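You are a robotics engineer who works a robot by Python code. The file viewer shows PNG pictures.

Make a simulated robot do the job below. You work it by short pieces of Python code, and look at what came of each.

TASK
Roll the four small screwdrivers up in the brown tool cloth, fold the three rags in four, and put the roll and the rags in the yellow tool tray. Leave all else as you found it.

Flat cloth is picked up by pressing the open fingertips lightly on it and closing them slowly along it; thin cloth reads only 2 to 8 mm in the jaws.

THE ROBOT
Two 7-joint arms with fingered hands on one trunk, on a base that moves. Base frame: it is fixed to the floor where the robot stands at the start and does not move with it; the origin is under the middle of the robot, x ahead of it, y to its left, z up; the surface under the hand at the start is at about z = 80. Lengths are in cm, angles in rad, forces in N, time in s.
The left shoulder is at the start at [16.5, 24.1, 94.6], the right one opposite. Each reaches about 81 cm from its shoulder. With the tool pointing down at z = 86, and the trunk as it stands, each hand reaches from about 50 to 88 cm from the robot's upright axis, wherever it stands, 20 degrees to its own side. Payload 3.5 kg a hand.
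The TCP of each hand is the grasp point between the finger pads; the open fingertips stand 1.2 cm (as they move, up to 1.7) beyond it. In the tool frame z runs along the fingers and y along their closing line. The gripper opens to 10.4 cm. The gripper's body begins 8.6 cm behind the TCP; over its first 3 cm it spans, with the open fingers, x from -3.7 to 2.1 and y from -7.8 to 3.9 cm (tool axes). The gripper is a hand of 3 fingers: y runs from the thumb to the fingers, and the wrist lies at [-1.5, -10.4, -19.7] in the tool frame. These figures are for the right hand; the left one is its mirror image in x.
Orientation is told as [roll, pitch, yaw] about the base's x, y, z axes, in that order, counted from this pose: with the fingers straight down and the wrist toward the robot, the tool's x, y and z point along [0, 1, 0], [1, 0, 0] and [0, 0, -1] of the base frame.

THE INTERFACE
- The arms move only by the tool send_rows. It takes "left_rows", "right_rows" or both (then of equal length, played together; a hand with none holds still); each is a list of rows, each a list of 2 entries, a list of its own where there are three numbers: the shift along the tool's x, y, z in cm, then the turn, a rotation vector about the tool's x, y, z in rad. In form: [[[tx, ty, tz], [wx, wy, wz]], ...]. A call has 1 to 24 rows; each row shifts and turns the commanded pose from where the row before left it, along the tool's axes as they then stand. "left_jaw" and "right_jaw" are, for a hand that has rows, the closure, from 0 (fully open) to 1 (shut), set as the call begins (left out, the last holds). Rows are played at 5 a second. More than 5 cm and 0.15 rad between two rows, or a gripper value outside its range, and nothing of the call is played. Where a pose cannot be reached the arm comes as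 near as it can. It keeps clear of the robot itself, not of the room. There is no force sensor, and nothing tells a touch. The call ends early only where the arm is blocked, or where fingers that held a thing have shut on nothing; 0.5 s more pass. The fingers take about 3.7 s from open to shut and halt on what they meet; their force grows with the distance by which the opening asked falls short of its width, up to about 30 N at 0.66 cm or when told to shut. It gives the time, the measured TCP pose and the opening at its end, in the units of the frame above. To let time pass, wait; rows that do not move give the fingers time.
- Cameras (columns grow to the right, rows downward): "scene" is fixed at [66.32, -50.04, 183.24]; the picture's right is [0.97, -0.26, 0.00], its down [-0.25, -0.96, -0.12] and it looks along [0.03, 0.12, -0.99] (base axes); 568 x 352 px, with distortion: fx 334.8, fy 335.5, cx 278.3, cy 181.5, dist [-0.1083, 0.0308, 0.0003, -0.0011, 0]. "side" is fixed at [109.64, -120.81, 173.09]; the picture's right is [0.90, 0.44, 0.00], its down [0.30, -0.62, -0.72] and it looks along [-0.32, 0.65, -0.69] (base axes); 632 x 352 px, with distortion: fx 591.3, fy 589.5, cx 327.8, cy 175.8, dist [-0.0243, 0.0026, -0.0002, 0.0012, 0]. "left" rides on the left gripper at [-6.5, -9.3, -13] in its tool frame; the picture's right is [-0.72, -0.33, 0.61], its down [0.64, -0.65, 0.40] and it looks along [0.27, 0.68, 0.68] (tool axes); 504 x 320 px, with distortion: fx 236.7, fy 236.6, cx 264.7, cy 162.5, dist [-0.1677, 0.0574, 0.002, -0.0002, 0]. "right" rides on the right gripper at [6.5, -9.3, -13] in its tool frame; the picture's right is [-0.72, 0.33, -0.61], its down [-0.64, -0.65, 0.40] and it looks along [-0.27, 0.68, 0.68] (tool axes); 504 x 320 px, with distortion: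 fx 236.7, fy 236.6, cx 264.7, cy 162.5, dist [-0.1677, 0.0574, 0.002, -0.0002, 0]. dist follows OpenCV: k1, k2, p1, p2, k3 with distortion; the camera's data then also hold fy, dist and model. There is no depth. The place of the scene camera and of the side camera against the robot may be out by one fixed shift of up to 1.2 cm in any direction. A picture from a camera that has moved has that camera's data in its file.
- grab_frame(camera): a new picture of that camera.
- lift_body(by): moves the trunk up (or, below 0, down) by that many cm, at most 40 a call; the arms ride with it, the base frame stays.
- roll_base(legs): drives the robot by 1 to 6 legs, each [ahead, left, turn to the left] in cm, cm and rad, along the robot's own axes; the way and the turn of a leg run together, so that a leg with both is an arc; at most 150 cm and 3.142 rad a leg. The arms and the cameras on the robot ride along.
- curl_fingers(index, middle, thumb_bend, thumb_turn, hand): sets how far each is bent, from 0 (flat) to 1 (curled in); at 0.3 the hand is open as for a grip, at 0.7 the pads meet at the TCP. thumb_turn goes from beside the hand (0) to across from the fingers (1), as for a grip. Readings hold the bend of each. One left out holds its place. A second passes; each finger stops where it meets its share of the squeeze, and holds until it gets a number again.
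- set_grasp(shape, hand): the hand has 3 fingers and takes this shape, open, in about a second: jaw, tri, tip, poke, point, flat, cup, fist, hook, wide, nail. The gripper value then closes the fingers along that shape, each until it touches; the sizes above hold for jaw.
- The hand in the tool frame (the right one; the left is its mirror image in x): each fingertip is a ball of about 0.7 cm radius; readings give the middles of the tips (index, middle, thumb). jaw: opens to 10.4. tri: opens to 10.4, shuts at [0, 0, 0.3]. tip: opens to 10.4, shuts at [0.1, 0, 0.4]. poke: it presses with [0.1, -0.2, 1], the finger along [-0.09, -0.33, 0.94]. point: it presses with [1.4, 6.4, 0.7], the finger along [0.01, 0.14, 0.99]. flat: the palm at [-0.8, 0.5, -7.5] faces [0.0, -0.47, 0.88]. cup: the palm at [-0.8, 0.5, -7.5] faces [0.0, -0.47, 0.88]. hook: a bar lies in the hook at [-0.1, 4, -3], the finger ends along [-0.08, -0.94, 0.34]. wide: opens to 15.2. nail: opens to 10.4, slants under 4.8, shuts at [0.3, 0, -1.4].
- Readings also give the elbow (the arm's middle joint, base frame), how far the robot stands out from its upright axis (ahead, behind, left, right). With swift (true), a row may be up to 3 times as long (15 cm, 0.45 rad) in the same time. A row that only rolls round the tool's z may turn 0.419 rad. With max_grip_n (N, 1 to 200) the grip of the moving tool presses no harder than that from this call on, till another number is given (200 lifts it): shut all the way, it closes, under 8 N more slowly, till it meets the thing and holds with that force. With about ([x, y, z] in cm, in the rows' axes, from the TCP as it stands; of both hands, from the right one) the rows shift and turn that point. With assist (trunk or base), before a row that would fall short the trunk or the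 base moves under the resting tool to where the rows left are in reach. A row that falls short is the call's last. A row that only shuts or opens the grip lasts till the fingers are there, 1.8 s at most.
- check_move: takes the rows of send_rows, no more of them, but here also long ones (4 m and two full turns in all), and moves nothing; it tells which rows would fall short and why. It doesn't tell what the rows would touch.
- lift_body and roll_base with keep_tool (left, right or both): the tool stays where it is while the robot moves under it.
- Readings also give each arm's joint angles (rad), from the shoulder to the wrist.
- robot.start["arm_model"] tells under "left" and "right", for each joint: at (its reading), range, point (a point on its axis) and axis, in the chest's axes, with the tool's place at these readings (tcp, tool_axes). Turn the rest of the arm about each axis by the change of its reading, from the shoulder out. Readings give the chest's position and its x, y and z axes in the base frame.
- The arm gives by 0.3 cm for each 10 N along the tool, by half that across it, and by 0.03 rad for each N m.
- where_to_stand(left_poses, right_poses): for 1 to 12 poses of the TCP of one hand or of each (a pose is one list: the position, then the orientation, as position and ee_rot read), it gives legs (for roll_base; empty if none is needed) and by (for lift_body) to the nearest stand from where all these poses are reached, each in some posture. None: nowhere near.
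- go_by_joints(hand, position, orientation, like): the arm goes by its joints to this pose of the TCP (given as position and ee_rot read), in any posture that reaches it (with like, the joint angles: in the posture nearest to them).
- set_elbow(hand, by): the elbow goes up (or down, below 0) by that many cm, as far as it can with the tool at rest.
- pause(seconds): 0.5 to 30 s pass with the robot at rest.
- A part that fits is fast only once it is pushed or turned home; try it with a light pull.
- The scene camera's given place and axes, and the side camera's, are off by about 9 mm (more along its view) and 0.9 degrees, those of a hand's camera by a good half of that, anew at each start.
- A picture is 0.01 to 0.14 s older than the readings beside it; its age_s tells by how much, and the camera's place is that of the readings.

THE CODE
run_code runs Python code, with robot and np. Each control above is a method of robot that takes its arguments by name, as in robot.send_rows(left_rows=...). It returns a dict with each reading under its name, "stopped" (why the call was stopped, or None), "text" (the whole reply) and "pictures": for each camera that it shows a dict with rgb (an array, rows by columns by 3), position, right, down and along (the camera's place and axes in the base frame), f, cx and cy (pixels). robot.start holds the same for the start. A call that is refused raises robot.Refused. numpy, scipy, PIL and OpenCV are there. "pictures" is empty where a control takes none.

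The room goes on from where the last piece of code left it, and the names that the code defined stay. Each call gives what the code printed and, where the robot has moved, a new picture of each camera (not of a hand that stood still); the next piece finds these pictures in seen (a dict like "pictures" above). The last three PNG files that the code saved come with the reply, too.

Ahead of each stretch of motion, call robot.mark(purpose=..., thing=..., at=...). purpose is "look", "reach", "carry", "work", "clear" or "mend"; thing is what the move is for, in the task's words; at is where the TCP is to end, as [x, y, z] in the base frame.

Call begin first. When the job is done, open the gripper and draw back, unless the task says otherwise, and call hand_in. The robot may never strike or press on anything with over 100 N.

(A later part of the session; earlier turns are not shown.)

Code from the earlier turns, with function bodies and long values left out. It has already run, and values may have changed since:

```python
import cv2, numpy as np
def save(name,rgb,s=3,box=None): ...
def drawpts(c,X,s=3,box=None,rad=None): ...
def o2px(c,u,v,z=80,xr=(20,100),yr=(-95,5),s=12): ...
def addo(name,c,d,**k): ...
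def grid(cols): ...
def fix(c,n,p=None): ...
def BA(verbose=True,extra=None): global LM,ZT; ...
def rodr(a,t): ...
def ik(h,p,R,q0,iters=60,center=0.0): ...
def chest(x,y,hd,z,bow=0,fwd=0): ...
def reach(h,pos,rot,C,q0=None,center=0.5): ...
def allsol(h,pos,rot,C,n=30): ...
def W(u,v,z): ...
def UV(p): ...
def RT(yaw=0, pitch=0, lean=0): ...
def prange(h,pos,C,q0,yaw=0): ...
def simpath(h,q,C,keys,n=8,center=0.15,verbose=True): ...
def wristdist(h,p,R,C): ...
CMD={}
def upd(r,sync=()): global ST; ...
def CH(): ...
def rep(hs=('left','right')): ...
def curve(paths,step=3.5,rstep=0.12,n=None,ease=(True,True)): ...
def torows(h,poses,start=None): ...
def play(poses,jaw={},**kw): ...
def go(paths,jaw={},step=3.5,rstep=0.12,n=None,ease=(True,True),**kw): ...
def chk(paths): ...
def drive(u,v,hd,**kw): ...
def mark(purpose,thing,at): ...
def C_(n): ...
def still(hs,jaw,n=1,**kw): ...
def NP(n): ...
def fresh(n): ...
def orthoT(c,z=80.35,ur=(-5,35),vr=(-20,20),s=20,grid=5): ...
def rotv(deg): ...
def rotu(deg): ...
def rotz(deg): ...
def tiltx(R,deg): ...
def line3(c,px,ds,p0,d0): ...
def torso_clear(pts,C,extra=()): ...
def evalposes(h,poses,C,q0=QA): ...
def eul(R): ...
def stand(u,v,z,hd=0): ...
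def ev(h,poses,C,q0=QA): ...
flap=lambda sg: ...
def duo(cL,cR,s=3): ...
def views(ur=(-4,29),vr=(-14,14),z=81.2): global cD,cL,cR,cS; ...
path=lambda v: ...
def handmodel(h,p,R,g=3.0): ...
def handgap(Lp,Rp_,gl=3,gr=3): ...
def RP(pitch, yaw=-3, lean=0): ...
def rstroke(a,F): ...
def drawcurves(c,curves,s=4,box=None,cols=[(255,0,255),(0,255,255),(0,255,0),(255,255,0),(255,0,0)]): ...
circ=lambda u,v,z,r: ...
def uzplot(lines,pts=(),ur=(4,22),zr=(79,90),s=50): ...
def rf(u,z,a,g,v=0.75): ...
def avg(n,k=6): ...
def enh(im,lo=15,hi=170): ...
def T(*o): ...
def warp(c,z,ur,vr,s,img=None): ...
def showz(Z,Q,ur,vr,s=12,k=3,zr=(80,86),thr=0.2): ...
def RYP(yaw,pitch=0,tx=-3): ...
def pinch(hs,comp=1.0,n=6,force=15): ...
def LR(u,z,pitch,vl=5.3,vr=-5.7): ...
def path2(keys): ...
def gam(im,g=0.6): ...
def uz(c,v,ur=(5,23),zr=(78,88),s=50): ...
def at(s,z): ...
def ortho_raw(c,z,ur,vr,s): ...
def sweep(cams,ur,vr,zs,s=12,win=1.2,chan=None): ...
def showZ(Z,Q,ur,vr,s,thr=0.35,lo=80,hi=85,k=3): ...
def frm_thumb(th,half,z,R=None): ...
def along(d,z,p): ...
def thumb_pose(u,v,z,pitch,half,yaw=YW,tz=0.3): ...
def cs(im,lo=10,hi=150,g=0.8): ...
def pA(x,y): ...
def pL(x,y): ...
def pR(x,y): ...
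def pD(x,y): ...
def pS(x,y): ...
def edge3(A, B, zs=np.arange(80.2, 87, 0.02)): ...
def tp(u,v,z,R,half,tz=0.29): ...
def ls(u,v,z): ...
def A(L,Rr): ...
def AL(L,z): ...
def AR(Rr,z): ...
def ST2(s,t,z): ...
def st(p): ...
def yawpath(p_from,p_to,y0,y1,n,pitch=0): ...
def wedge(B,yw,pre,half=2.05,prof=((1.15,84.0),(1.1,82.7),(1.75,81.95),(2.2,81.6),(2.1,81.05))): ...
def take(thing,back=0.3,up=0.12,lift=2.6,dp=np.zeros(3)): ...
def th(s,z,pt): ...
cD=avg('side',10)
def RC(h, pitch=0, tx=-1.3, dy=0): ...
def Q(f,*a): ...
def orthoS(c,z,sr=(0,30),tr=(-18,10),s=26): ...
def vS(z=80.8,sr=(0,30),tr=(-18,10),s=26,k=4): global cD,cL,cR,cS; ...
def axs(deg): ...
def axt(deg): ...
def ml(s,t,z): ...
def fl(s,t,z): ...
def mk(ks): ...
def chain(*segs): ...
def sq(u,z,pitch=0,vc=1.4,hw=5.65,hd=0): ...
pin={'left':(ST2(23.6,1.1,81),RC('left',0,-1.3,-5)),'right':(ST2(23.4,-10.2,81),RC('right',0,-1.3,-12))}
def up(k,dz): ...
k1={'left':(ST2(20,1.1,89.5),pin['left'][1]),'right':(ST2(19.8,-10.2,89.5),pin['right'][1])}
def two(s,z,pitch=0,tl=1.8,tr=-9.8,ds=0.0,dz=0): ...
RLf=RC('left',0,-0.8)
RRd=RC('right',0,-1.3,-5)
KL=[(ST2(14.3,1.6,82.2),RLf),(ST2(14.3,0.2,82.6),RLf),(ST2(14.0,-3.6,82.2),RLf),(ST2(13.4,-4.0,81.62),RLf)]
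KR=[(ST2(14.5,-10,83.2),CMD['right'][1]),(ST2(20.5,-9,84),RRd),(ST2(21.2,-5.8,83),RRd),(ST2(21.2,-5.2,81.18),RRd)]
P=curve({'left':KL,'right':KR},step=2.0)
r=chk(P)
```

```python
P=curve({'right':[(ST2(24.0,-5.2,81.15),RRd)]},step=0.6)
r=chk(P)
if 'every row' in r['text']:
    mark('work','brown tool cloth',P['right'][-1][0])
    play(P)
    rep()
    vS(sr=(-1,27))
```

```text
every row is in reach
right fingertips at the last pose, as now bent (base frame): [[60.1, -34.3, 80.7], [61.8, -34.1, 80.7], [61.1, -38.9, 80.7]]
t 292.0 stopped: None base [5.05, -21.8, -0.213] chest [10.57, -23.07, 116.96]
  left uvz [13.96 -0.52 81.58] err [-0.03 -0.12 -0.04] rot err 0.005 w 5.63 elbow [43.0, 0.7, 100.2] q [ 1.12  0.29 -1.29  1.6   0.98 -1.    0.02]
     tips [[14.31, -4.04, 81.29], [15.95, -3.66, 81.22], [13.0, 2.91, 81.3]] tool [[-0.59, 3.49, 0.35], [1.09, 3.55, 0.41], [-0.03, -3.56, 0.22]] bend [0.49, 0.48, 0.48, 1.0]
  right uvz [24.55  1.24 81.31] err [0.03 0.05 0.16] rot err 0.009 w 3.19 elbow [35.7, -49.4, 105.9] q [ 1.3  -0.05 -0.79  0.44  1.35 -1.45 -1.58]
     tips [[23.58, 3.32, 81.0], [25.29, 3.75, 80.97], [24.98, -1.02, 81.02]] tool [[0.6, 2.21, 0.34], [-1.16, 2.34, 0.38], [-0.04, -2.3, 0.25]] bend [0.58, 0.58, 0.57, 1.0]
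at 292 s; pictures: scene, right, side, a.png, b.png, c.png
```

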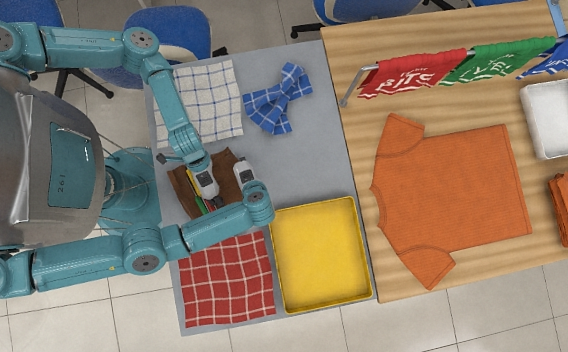

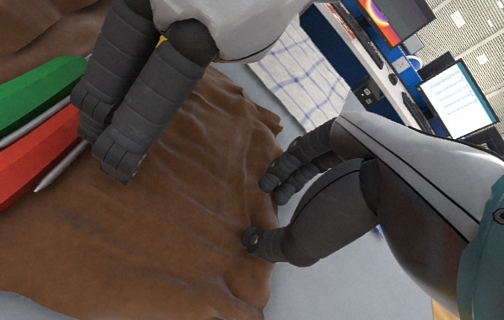

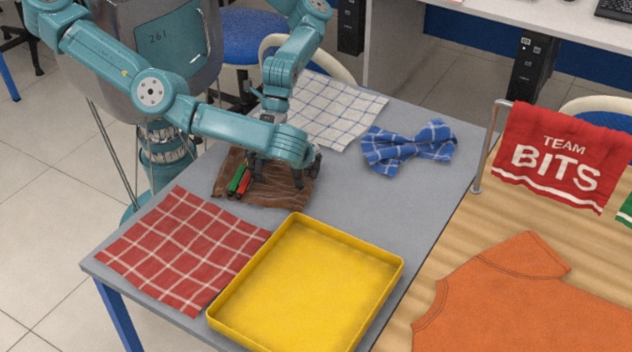

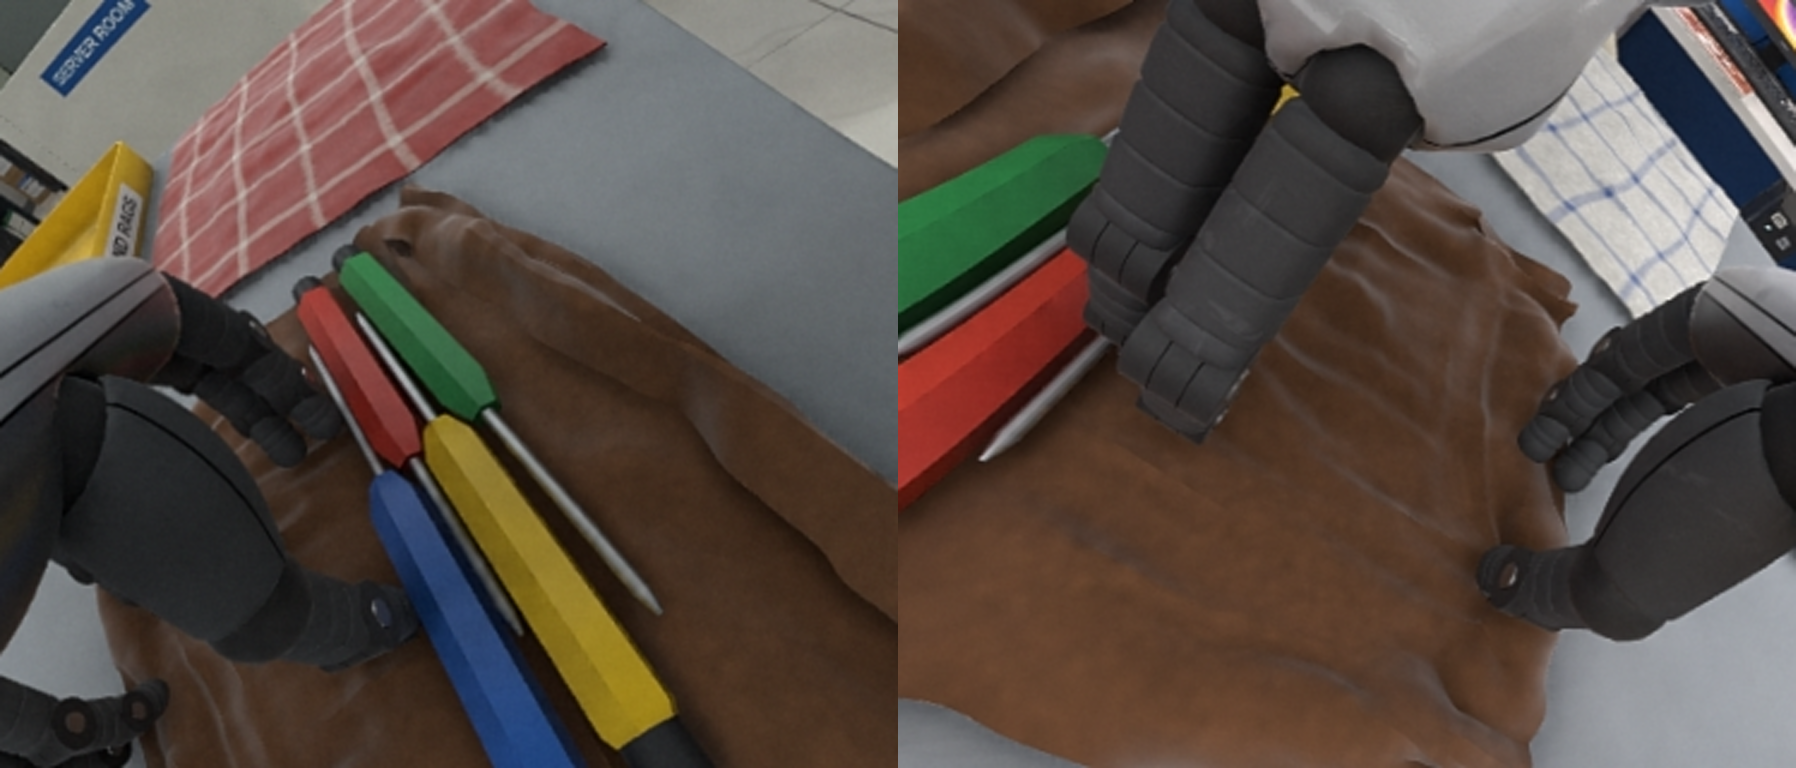

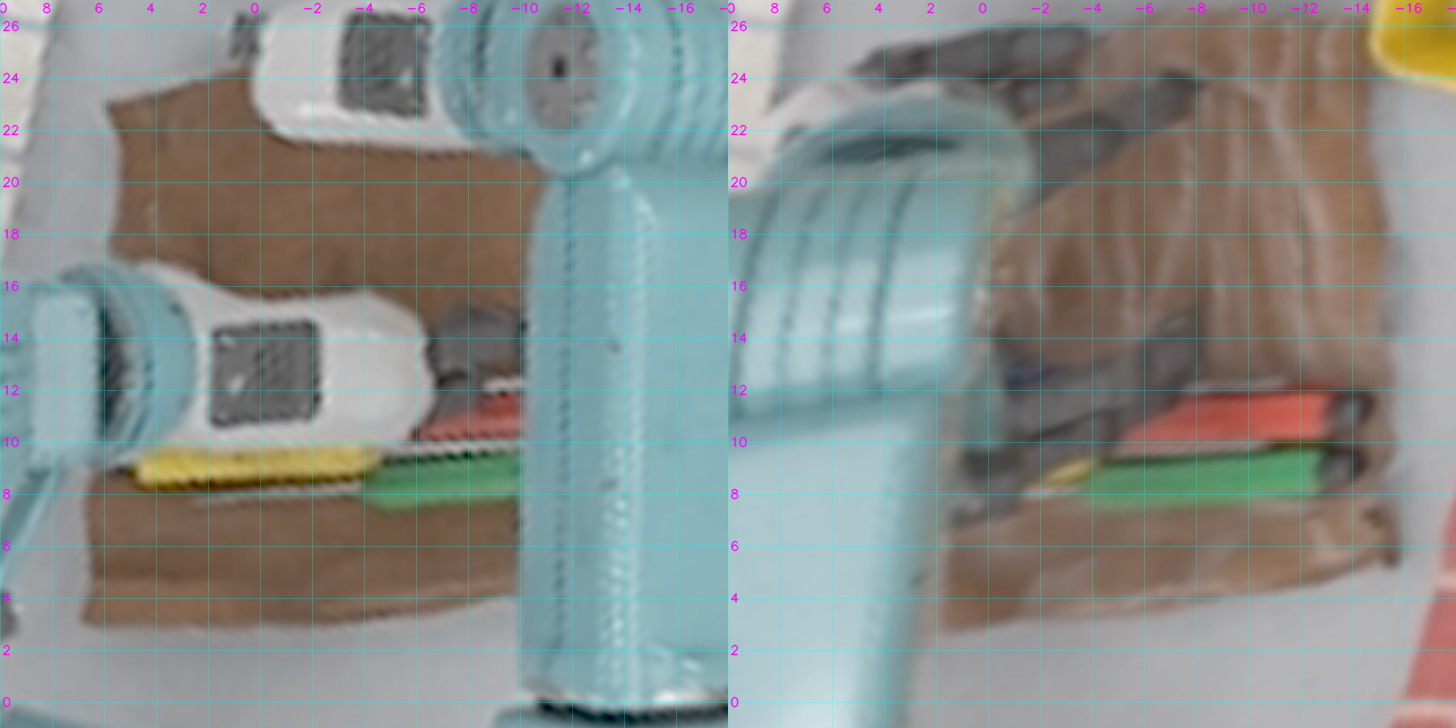

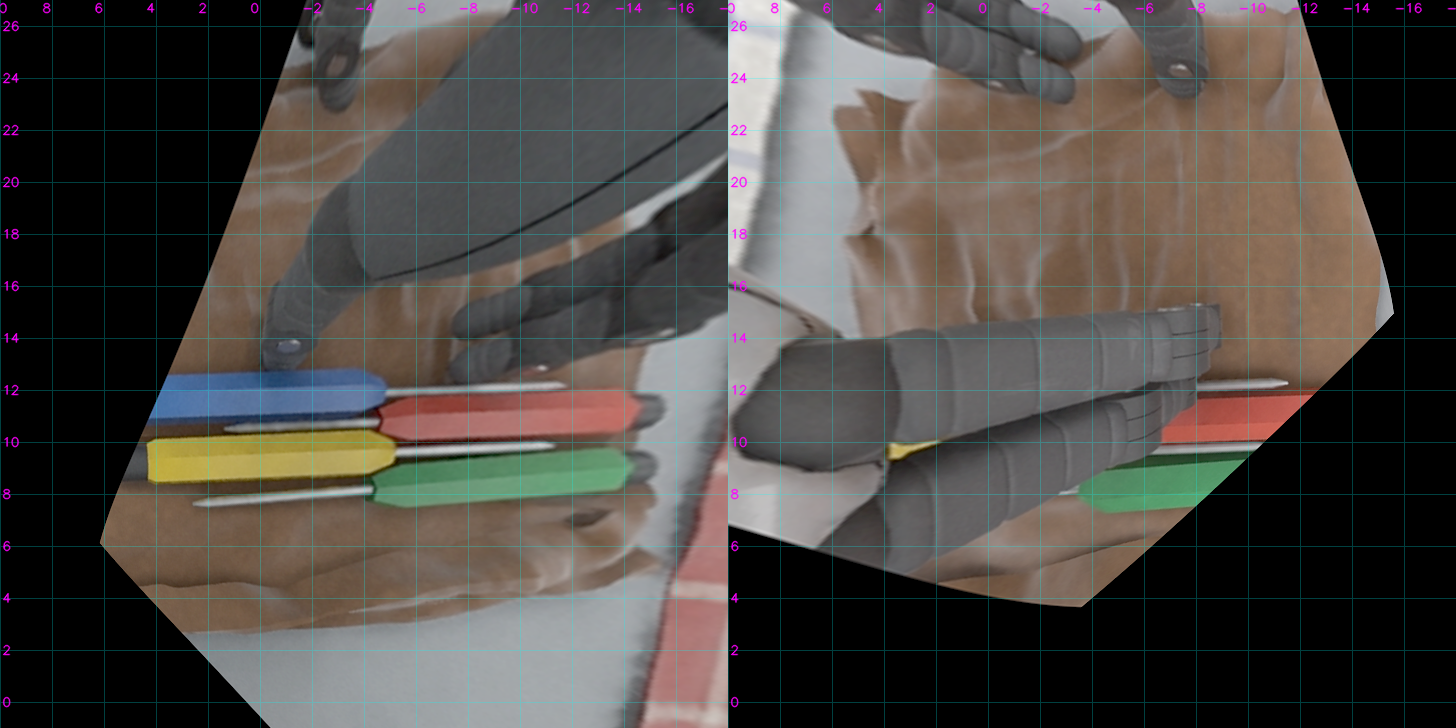

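```python
RR2=RC('right',0,-2.0,0)
P=chain(({'right':[(ST2(23.9,-5.0,82.8),RRd),(ST2(21.6,0.3,83.0),RR2),(ST2(21.2,1.0,81.15),RR2)]},dict(step=2.0)),({'right':[(ST2(23.7,1.1,81.15),RR2)]},dict(step=0.6)))
print([handgap(CMD['left'],b,3.5,2.3)[0] for b in P['right']])
r=chk(P)
if 'every row' in r['text'] and min(handgap(CMD['left'],b,3.5,2.3)[0] for b in P['right'])>0.3:
    mark('work','brown tool cloth',P['right'][-1][0])
    play(P)
    rep(('right',))
    vS(sr=(-1,28))
```

```text
[4.9, 4.7, 3.5, 2.0, 1.1, 0.0, -0.5, -0.4, -0.4, -0.3, -0.1, 0.1, 0.2, 0.3]
every row is in reach
right fingertips at the last pose, as now bent (base frame): [[58.5, -28.2, 80.7], [60.2, -27.9, 80.7], [60.0, -32.7, 80.7]]
at 292 s; pictures: scene, side
```

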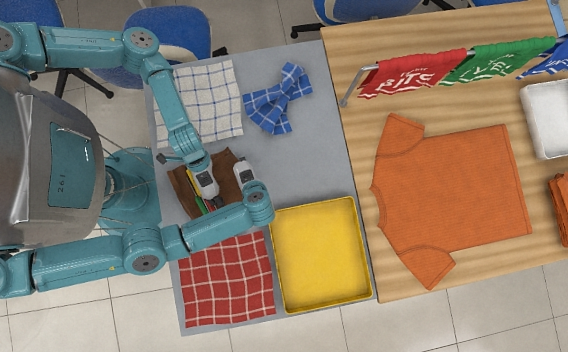

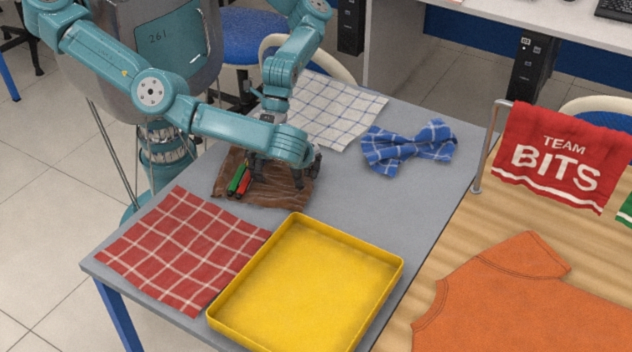

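```python
for dy,tx,t0 in ((10,-2,0.5),(15,-2,0.5),(8,-2,-0.5),(0,-2,-1)):
    RR2=RC('right',0,tx,dy)
    P=chain(({'right':[(ST2(23.9,-5.0,82.8),RRd),(ST2(21.9,t0-0.7,83.0),RR2),(ST2(21.6,t0,81.15),RR2)]},dict(step=2.0)),({'right':[(ST2(24.0,t0+0.1,81.15),RR2)]},dict(step=0.6)))
    print(dy,t0,min(handgap(CMD['left'],b,3.5,2.3) for b in P['right']));r=chk(P)
```

```text
10 0.5 (1.3, 9, 13)
right hand would fall short: row 10, 11, 12 (row 10: the arm is stretched; short by 0.6 cm and 0.0 rad; the last pose is in reach with the trunk moved by -15.0 cm; with assist the robot looks for a place from which the rows are in reach)
right fingertips at the last pose, as now bent (base frame): [[58.5, -28.9, 80.7], [60.1, -28.3, 80.7], [60.8, -33.0, 80.7]]
15 0.5 (2.0, 9, 13)
right hand would fall short: row 5, 9, 10, 11, 12, 13 (row 5: the arm is stretched; short by 0.4 cm and 0.035 rad; the last pose is in reach with the trunk moved by -15.0 cm; with assist the robot looks for a place from which the rows are in reach)
right fingertips at the last pose, as now bent (base frame): [[58.4, -29.0, 80.7], [59.9, -28.3, 80.7], [61.0, -33.0, 80.7]]
8 -0.5 (1.8, 9, 13)
right hand would fall short: row 9, 10, 11 (row 9: the arm is stretched; short by 0.3 cm and 0.0 rad; the last pose is in reach with the trunk moved by -15.0 cm; with assist the robot looks for a place from which the rows are in reach)
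right fingertips at the last pose, as now bent (base frame): [[58.8, -29.8, 80.7], [60.4, -29.3, 80.7], [60.9, -34.1, 80.8]]
0 -1 (1.2, 9, 13)
every row is in reach
right fingertips at the last pose, as now bent (base frame): [[59.1, -30.1, 80.7], [60.8, -29.8, 80.7], [60.6, -34.6, 80.8]]
at 292 s; pictures: scene, side
```

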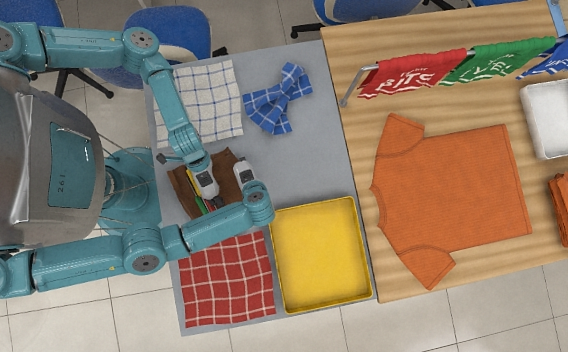

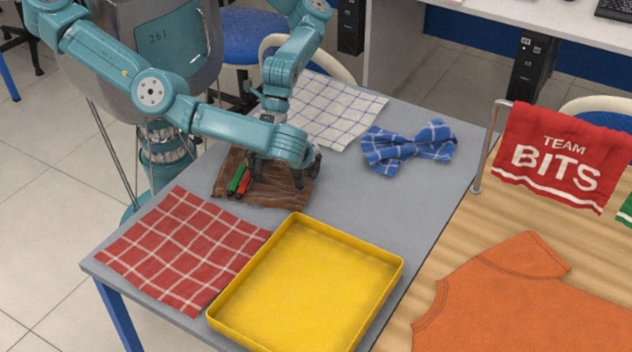

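```python
RR2=RC('right',0,2.0,0);t0=-2.0;zc=81.33
P=chain(({'right':[(ST2(23.9,-5.0,82.8),RRd),(ST2(21.9,t0-0.7,83.2),RR2),(ST2(21.5,t0,zc),RR2)]},dict(step=1.3)),({'right':[(ST2(23.8,t0+0.1,zc),RR2)]},dict(step=0.6)))
g=min(handgap(CMD['left'],b,3.5,4)[0] for b in P['right']);print(g,len(P['right']));r=chk(P)
if 'every row' in r['text'] and g>0.3:
    mark('work','brown tool cloth',P['right'][-1][0])
    play({'right':P['right'][:2]});play({'right':P['right'][2:]},{'right':0.37})
    rep(('right',))
    vS(sr=(-1,28))
```

```text
1.7 14
every row is in reach
right fingertips at the last pose, as now bent (base frame): [[59.1, -31.2, 80.7], [60.8, -30.9, 80.7], [60.6, -35.7, 81.1]]
STOPPED stopped in row 2 (right hand): the held thing left the tool; the commanded pose is now the measured one
t 296.1 stopped: None base [5.05, -21.8, -0.213] chest [10.54, -23.08, 117.14]
  right uvz [23.48  4.33 81.38] err [0.   0.   0.05] rot err 0.006 w 6.76 elbow [36.2, -47.2, 107.2] q [ 1.35 -0.11 -1.06  0.39  1.55 -1.41 -1.6 ]
     tips [[21.81, 8.01, 80.94], [23.51, 8.48, 80.89], [24.64, 0.4, 81.24]] tool [[0.66, 4.01, 0.32], [-1.11, 4.02, 0.37], [-0.09, -4.09, 0.26]] bend [0.44, 0.45, 0.44, 1.0]
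at 296 s; pictures: scene, right, side, a.png, b.png, c.png
```

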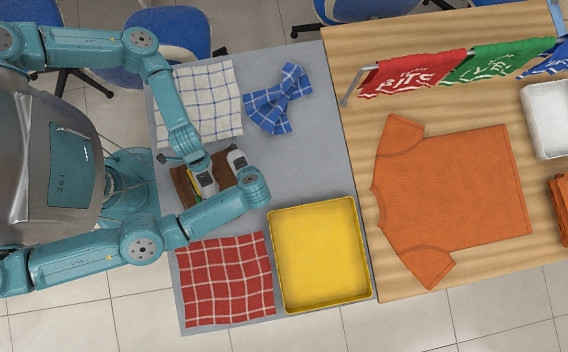

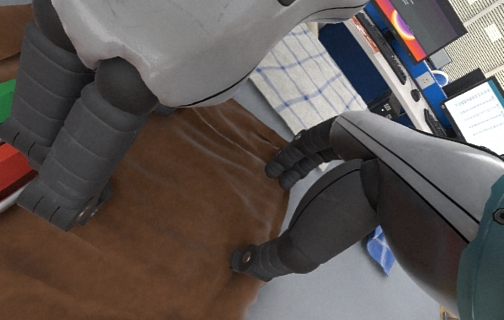

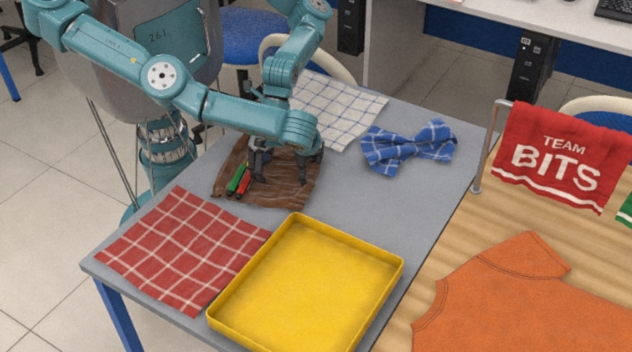

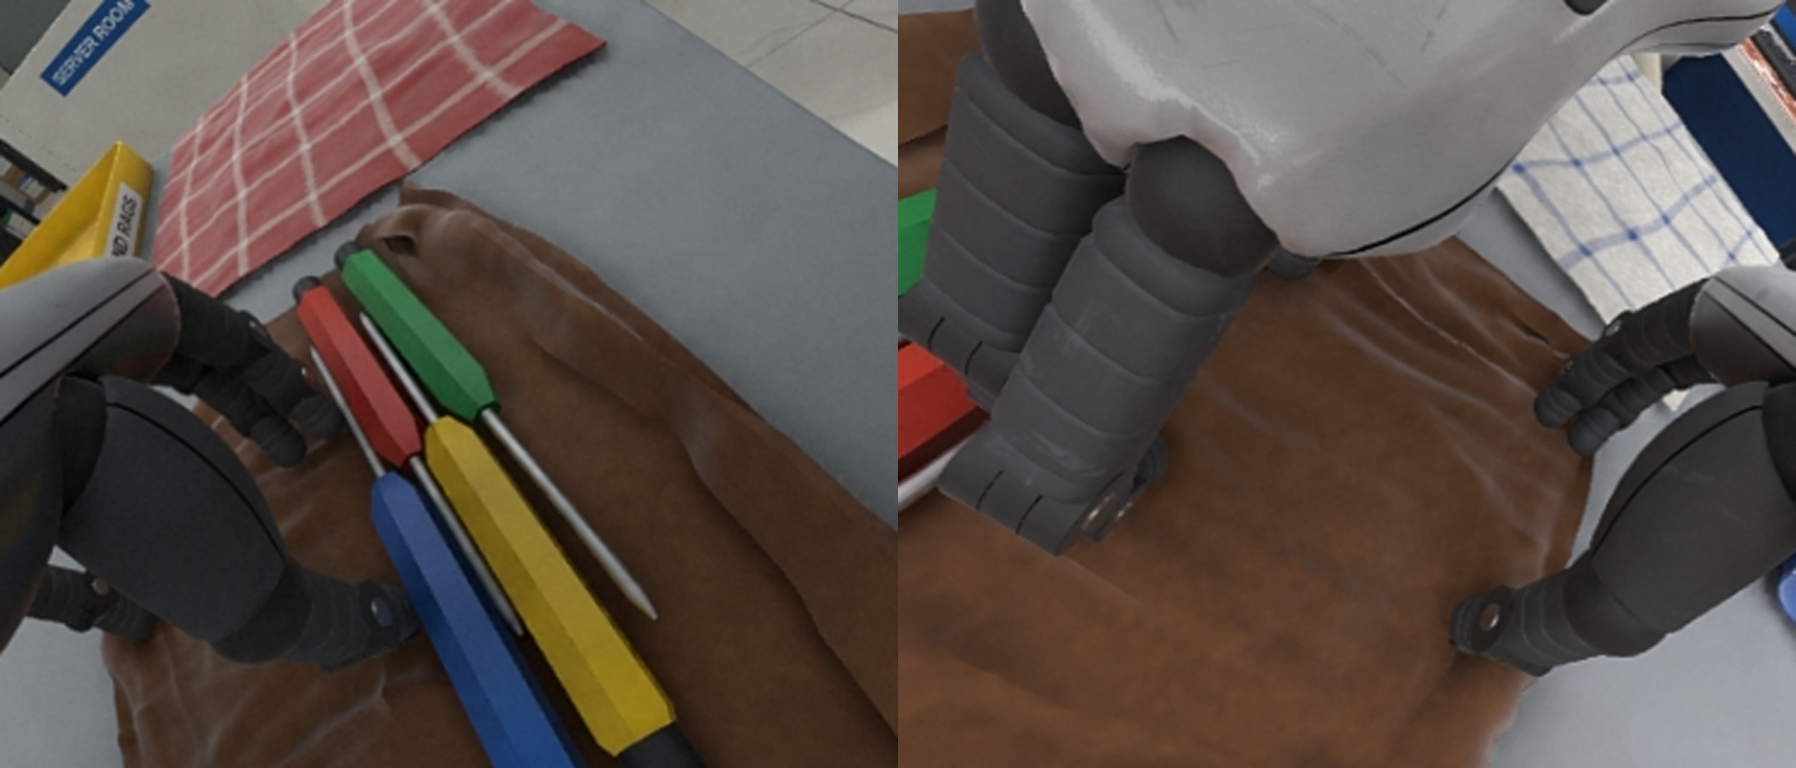

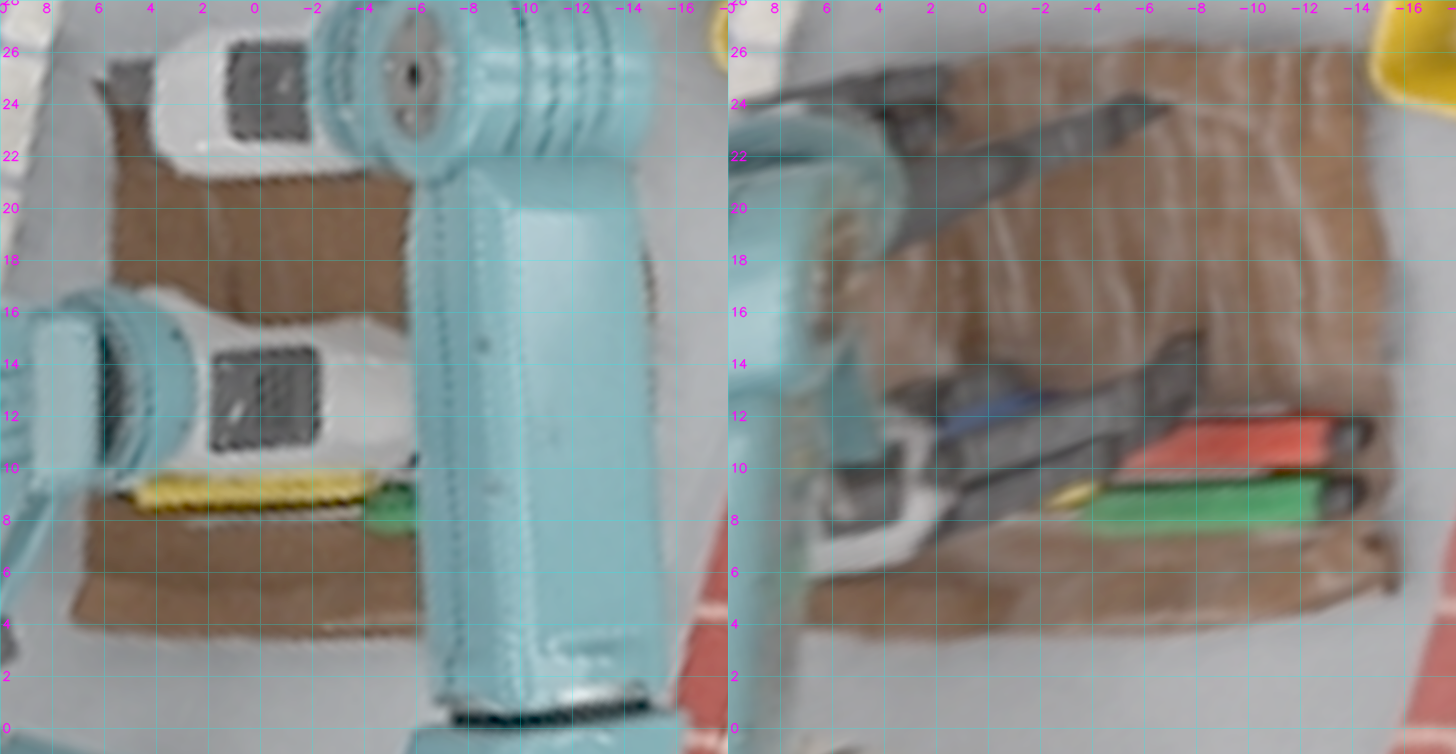

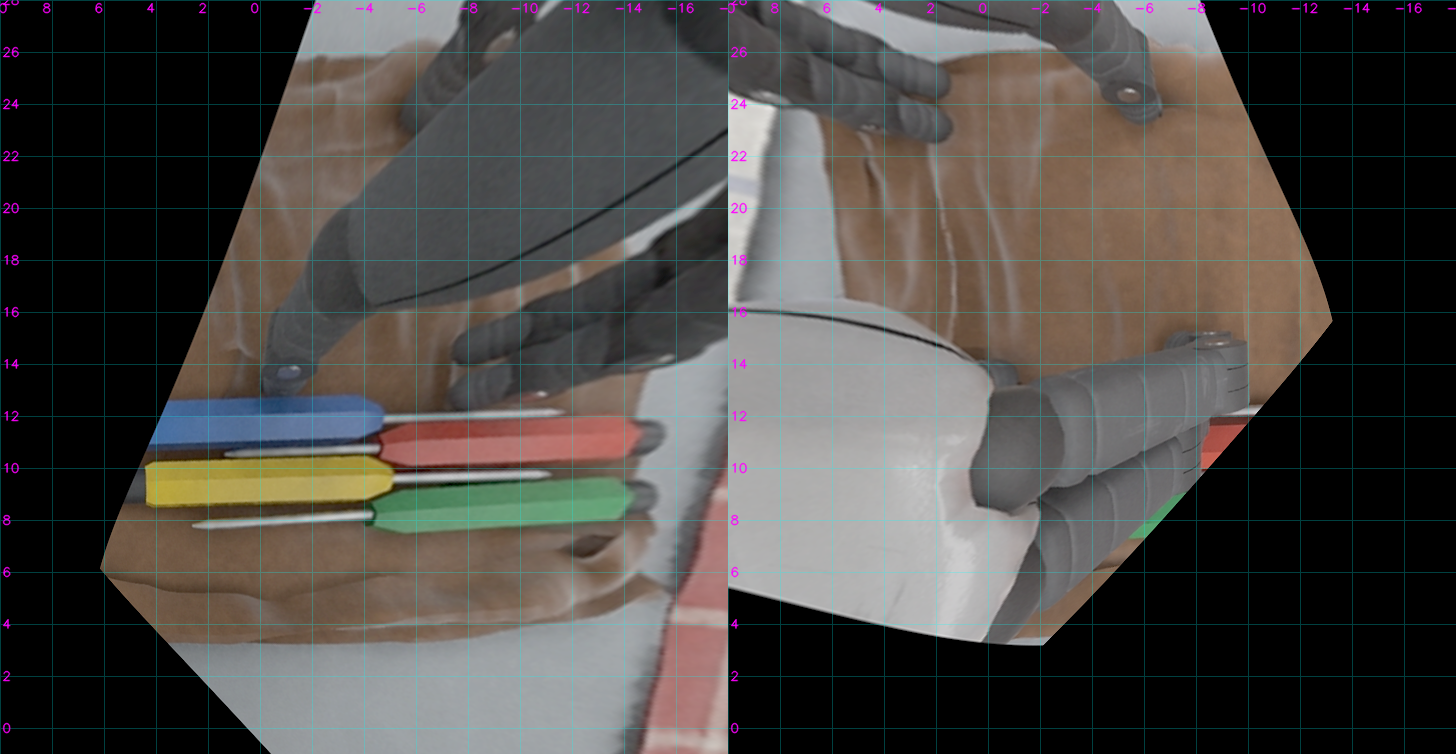

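```python
def two(s,z,pitch=0,tl=1.7,tr=-9.7,ds=0.4,dz=0):
    return {'left':(ST2(s,tl,z),RC('left',pitch)),'right':(ST2(s+ds,tr,z+dz),RC('right',pitch))}
k0={'left':(ST2(14.0,-3.3,83.6),RLf),'right':(ST2(23.2,-3.5,83.8),RR2)}
k1={'left':(ST2(9.5,1.7,85),RC('left',0)),'right':(ST2(15,-9.5,85.5),RC('right',0))}
P=chain((mk([k0,k1,two(5.4,83.8,3),two(5.15,81.62,4)]),dict(step=2.6)),(mk([two(-0.4,81.55,4)]),dict(step=0.75)))
g=[handgap(a,b,max(2.2,3.5-.28*i),max(2.2,4-.28*i))[0] for i,(a,b) in enumerate(zip(P['left'],P['right']))];print(g);r=chk(P)
if 'every row' in r['text'] and min(g)>0.3:
    mark('work','brown tool cloth',P['right'][-1][0])
    play({h:P[h][:2] for h in P});play({h:P[h][2:] for h in P},{'left':0.71,'right':0.71})
    rep()
    vS(sr=(-3,27))
    save('c.png',cs(cD['rgb'],20,190,0.8),10,(180,115,335,215))
```

```text
[2.8, 3.5, 2.6, 3.0, 2.2, 2.7, 2.5, 2.4, 2.3, 2.2, 2.2, 2.2, 2.2, 2.2, 2.2, 2.2, 2.2, 2.2, 2.2, 2.2, 2.2, 2.2]
every row is in reach
left fingertips at the last pose, as now bent (base frame): [[35.6, -37.6, 81.2], [37.3, -37.4, 81.1], [35.0, -30.5, 81.1]]
right fingertips at the last pose, as now bent (base frame): [[36.6, -41.2, 81.3], [38.3, -40.9, 81.1], [38.6, -49.0, 81.1]]
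STOPPED stopped in row 2 (right hand): the held thing left the tool; the commanded pose is now the measured one
t 301.5 stopped: None base [5.05, -21.8, -0.213] chest [10.58, -23.08, 117.07]
  left uvz [-0.84  1.53 81.57] err [-0.02 -0.01  0.02] rot err 0.004 w 3.13 elbow [39.2, 4.7, 96.1] q [ 0.91  0.4  -1.35  2.11  0.67 -1.17  0.39]
     tips [[-0.89, -0.78, 81.31], [0.77, -0.34, 81.13], [-1.57, 3.72, 81.23]] tool [[-0.63, 2.21, 0.35], [1.1, 2.22, 0.42], [-0.11, -2.31, 0.3]] bend [0.59, 0.58, 0.58, 1.0]
  right uvz [ 2.47 -9.34 81.53] err [-0.04  0.03 -0.02] rot err 0.004 w 2.87 elbow [19.2, -70.7, 101.99] q [ 0.93  0.84 -1.07  1.85  1.68 -1.32 -1.12]
     tips [[1.22, -7.38, 81.18], [2.93, -6.8, 81.13], [3.05, -11.66, 81.13]] tool [[0.67, 2.21, 0.45], [-1.13, 2.33, 0.38], [0.01, -2.4, 0.34]] bend [0.58, 0.58, 0.59, 1.0]
at 302 s; pictures: scene, right, left, side, a.png, b.png, c.png
```

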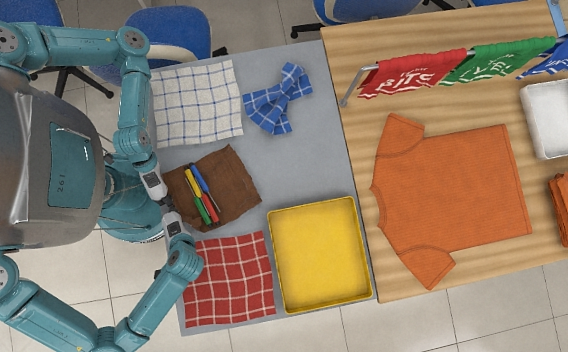

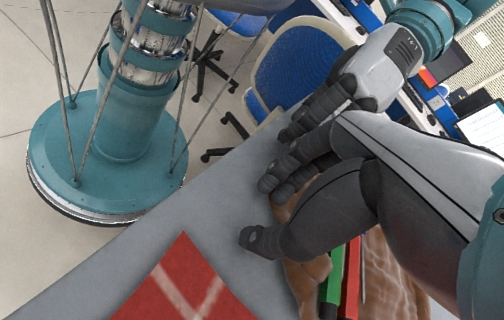

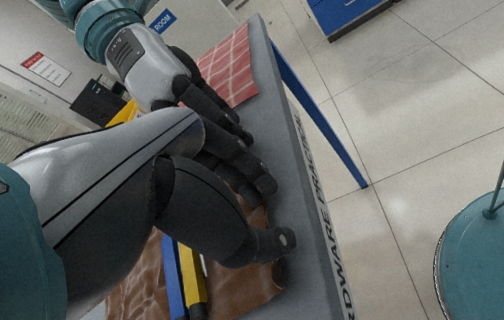

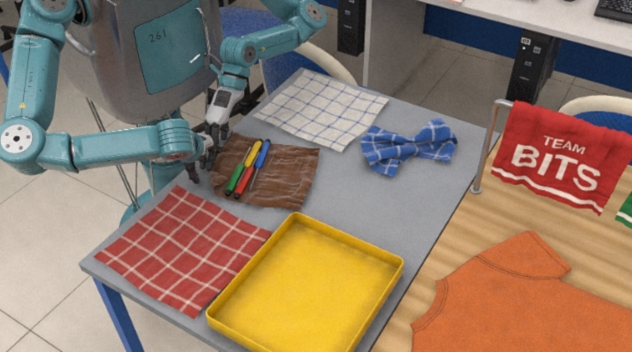

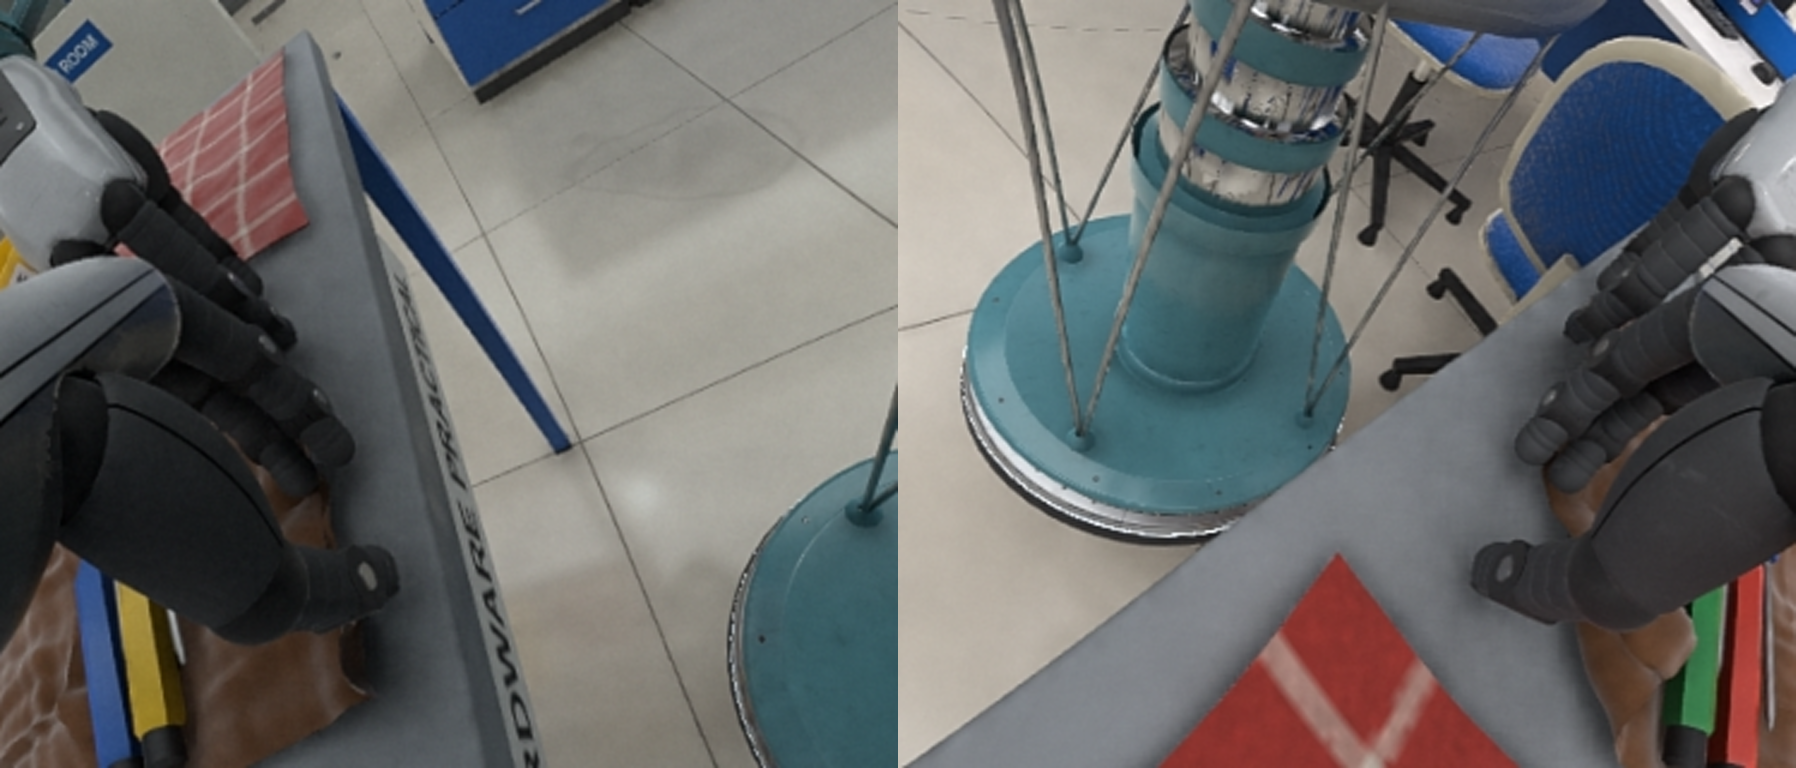

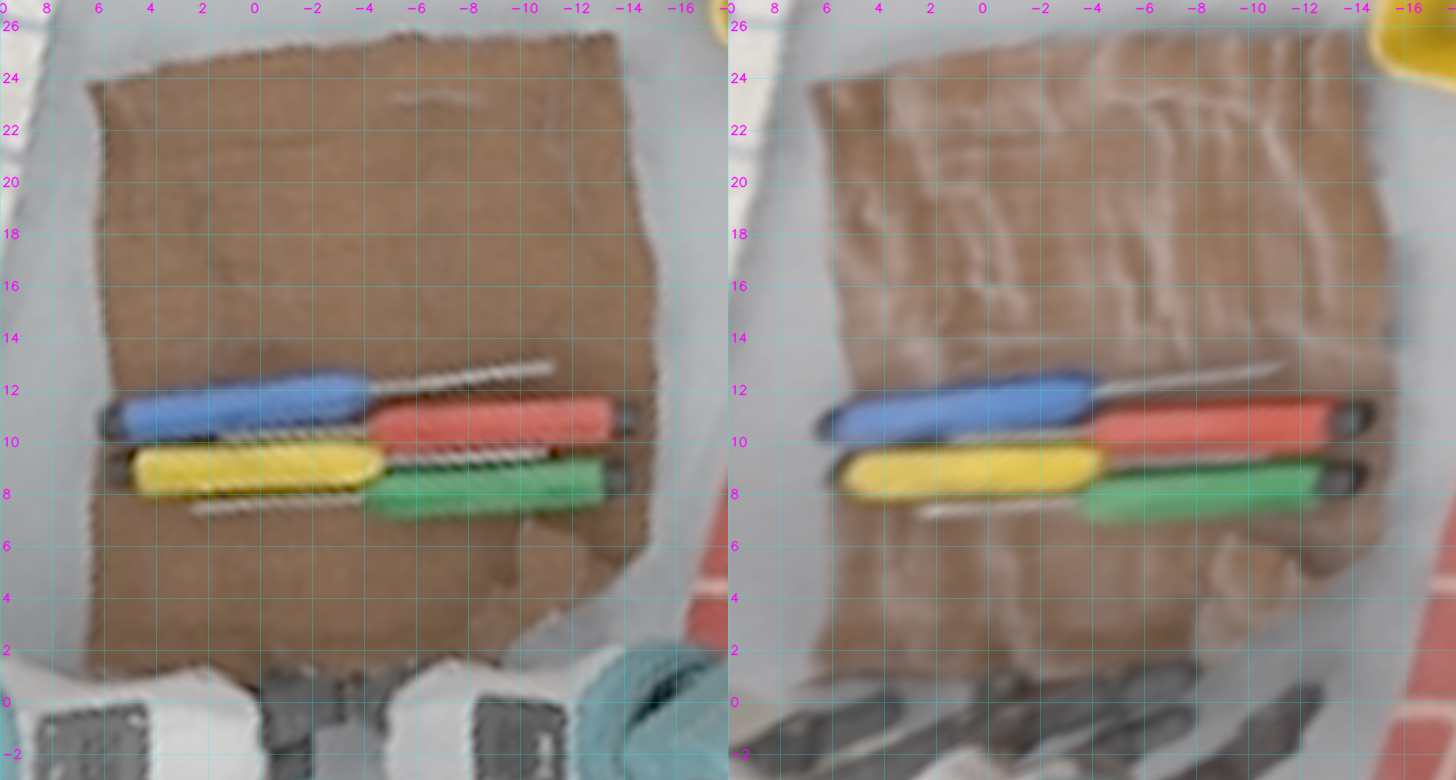

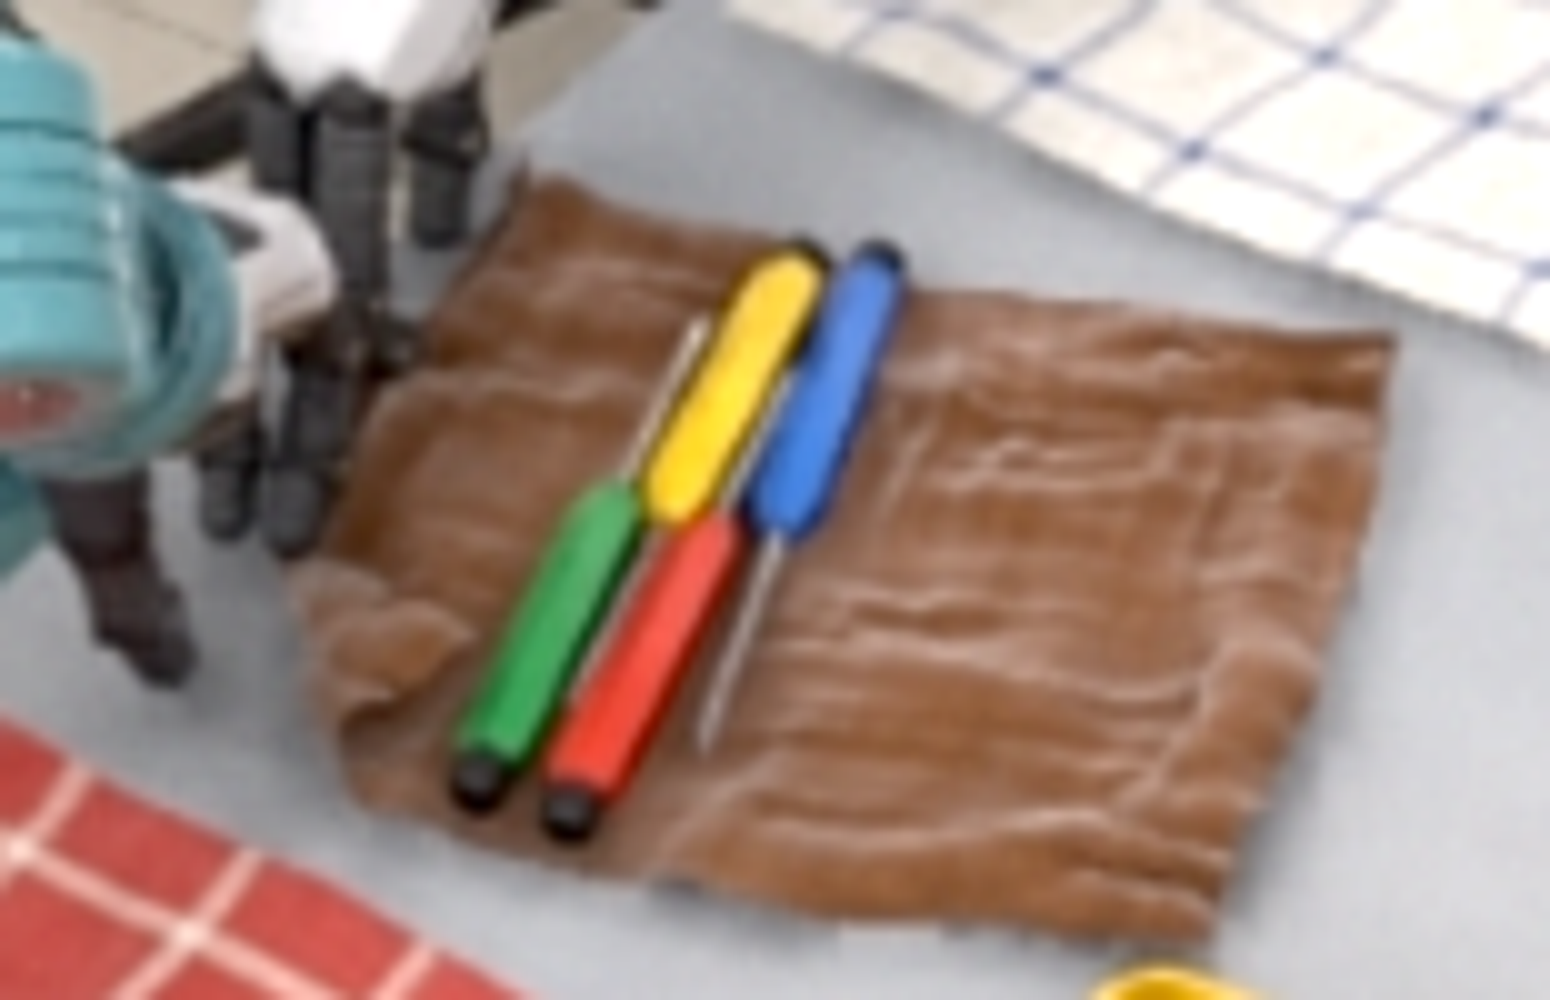

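```python
k0={'left':(ST2(-0.9,1.9,83.2),RC('left',2)),'right':(ST2(-0.5,-9.7,83.2),RC('right',2))}
k1={'left':(ST2(2.6,3.2,85),RC('left',0)),'right':(ST2(4.6,-8.0,85.5),RC('right',0))}
P=curve(mk([k0,k1]),step=2.0);r=chk(P)
if 'every row' in r['text']:
    mark('reach','brown tool cloth',P['right'][-1][0])
    play(P)
    rep()
    vS(sr=(-3,27))
    save('c.png',cs(cD['rgb'],20,190,0.8),10,(180,115,335,215))
```

```text
every row is in reach
left fingertips at the last pose, as now bent (base frame): [[38.1, -34.2, 84.6], [39.7, -33.9, 84.6], [37.9, -29.7, 84.6]]
right fingertips at the last pose, as now bent (base frame): [[41.2, -40.5, 85.1], [42.8, -40.1, 85.1], [42.6, -44.9, 85.1]]
t 303.1 stopped: None base [5.05, -21.8, -0.213] chest [10.58, -23.06, 117.13]
  left uvz [ 1.68  3.77 84.96] err [-0.01  0.   -0.04] rot err 0.006 w 3.13 elbow [40.8, 6.3, 98.5] q [ 0.99  0.46 -1.31  2.19  0.74 -1.22  0.37]
     tips [[1.63, 1.46, 84.66], [3.31, 1.89, 84.59], [0.98, 5.96, 84.61]] tool [[-0.63, 2.21, 0.35], [1.1, 2.22, 0.42], [-0.11, -2.31, 0.3]] bend [0.59, 0.58, 0.58, 1.0]
  right uvz [ 6.5  -6.51 85.49] err [-0.01  0.03 -0.01] rot err 0.006 w 2.87 elbow [22.8, -69.0, 102.6] q [ 1.04  0.73 -1.04  1.81  1.67 -1.37 -1.06]
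     tips [[5.27, -4.54, 85.09], [6.98, -3.96, 85.15], [7.11, -8.82, 85.1]] tool [[0.67, 2.21, 0.45], [-1.13, 2.33, 0.38], [0.01, -2.4, 0.34]] bend [0.58, 0.58, 0.59, 1.0]
at 303 s; pictures: scene, right, left, side, a.png, b.png, c.png
```

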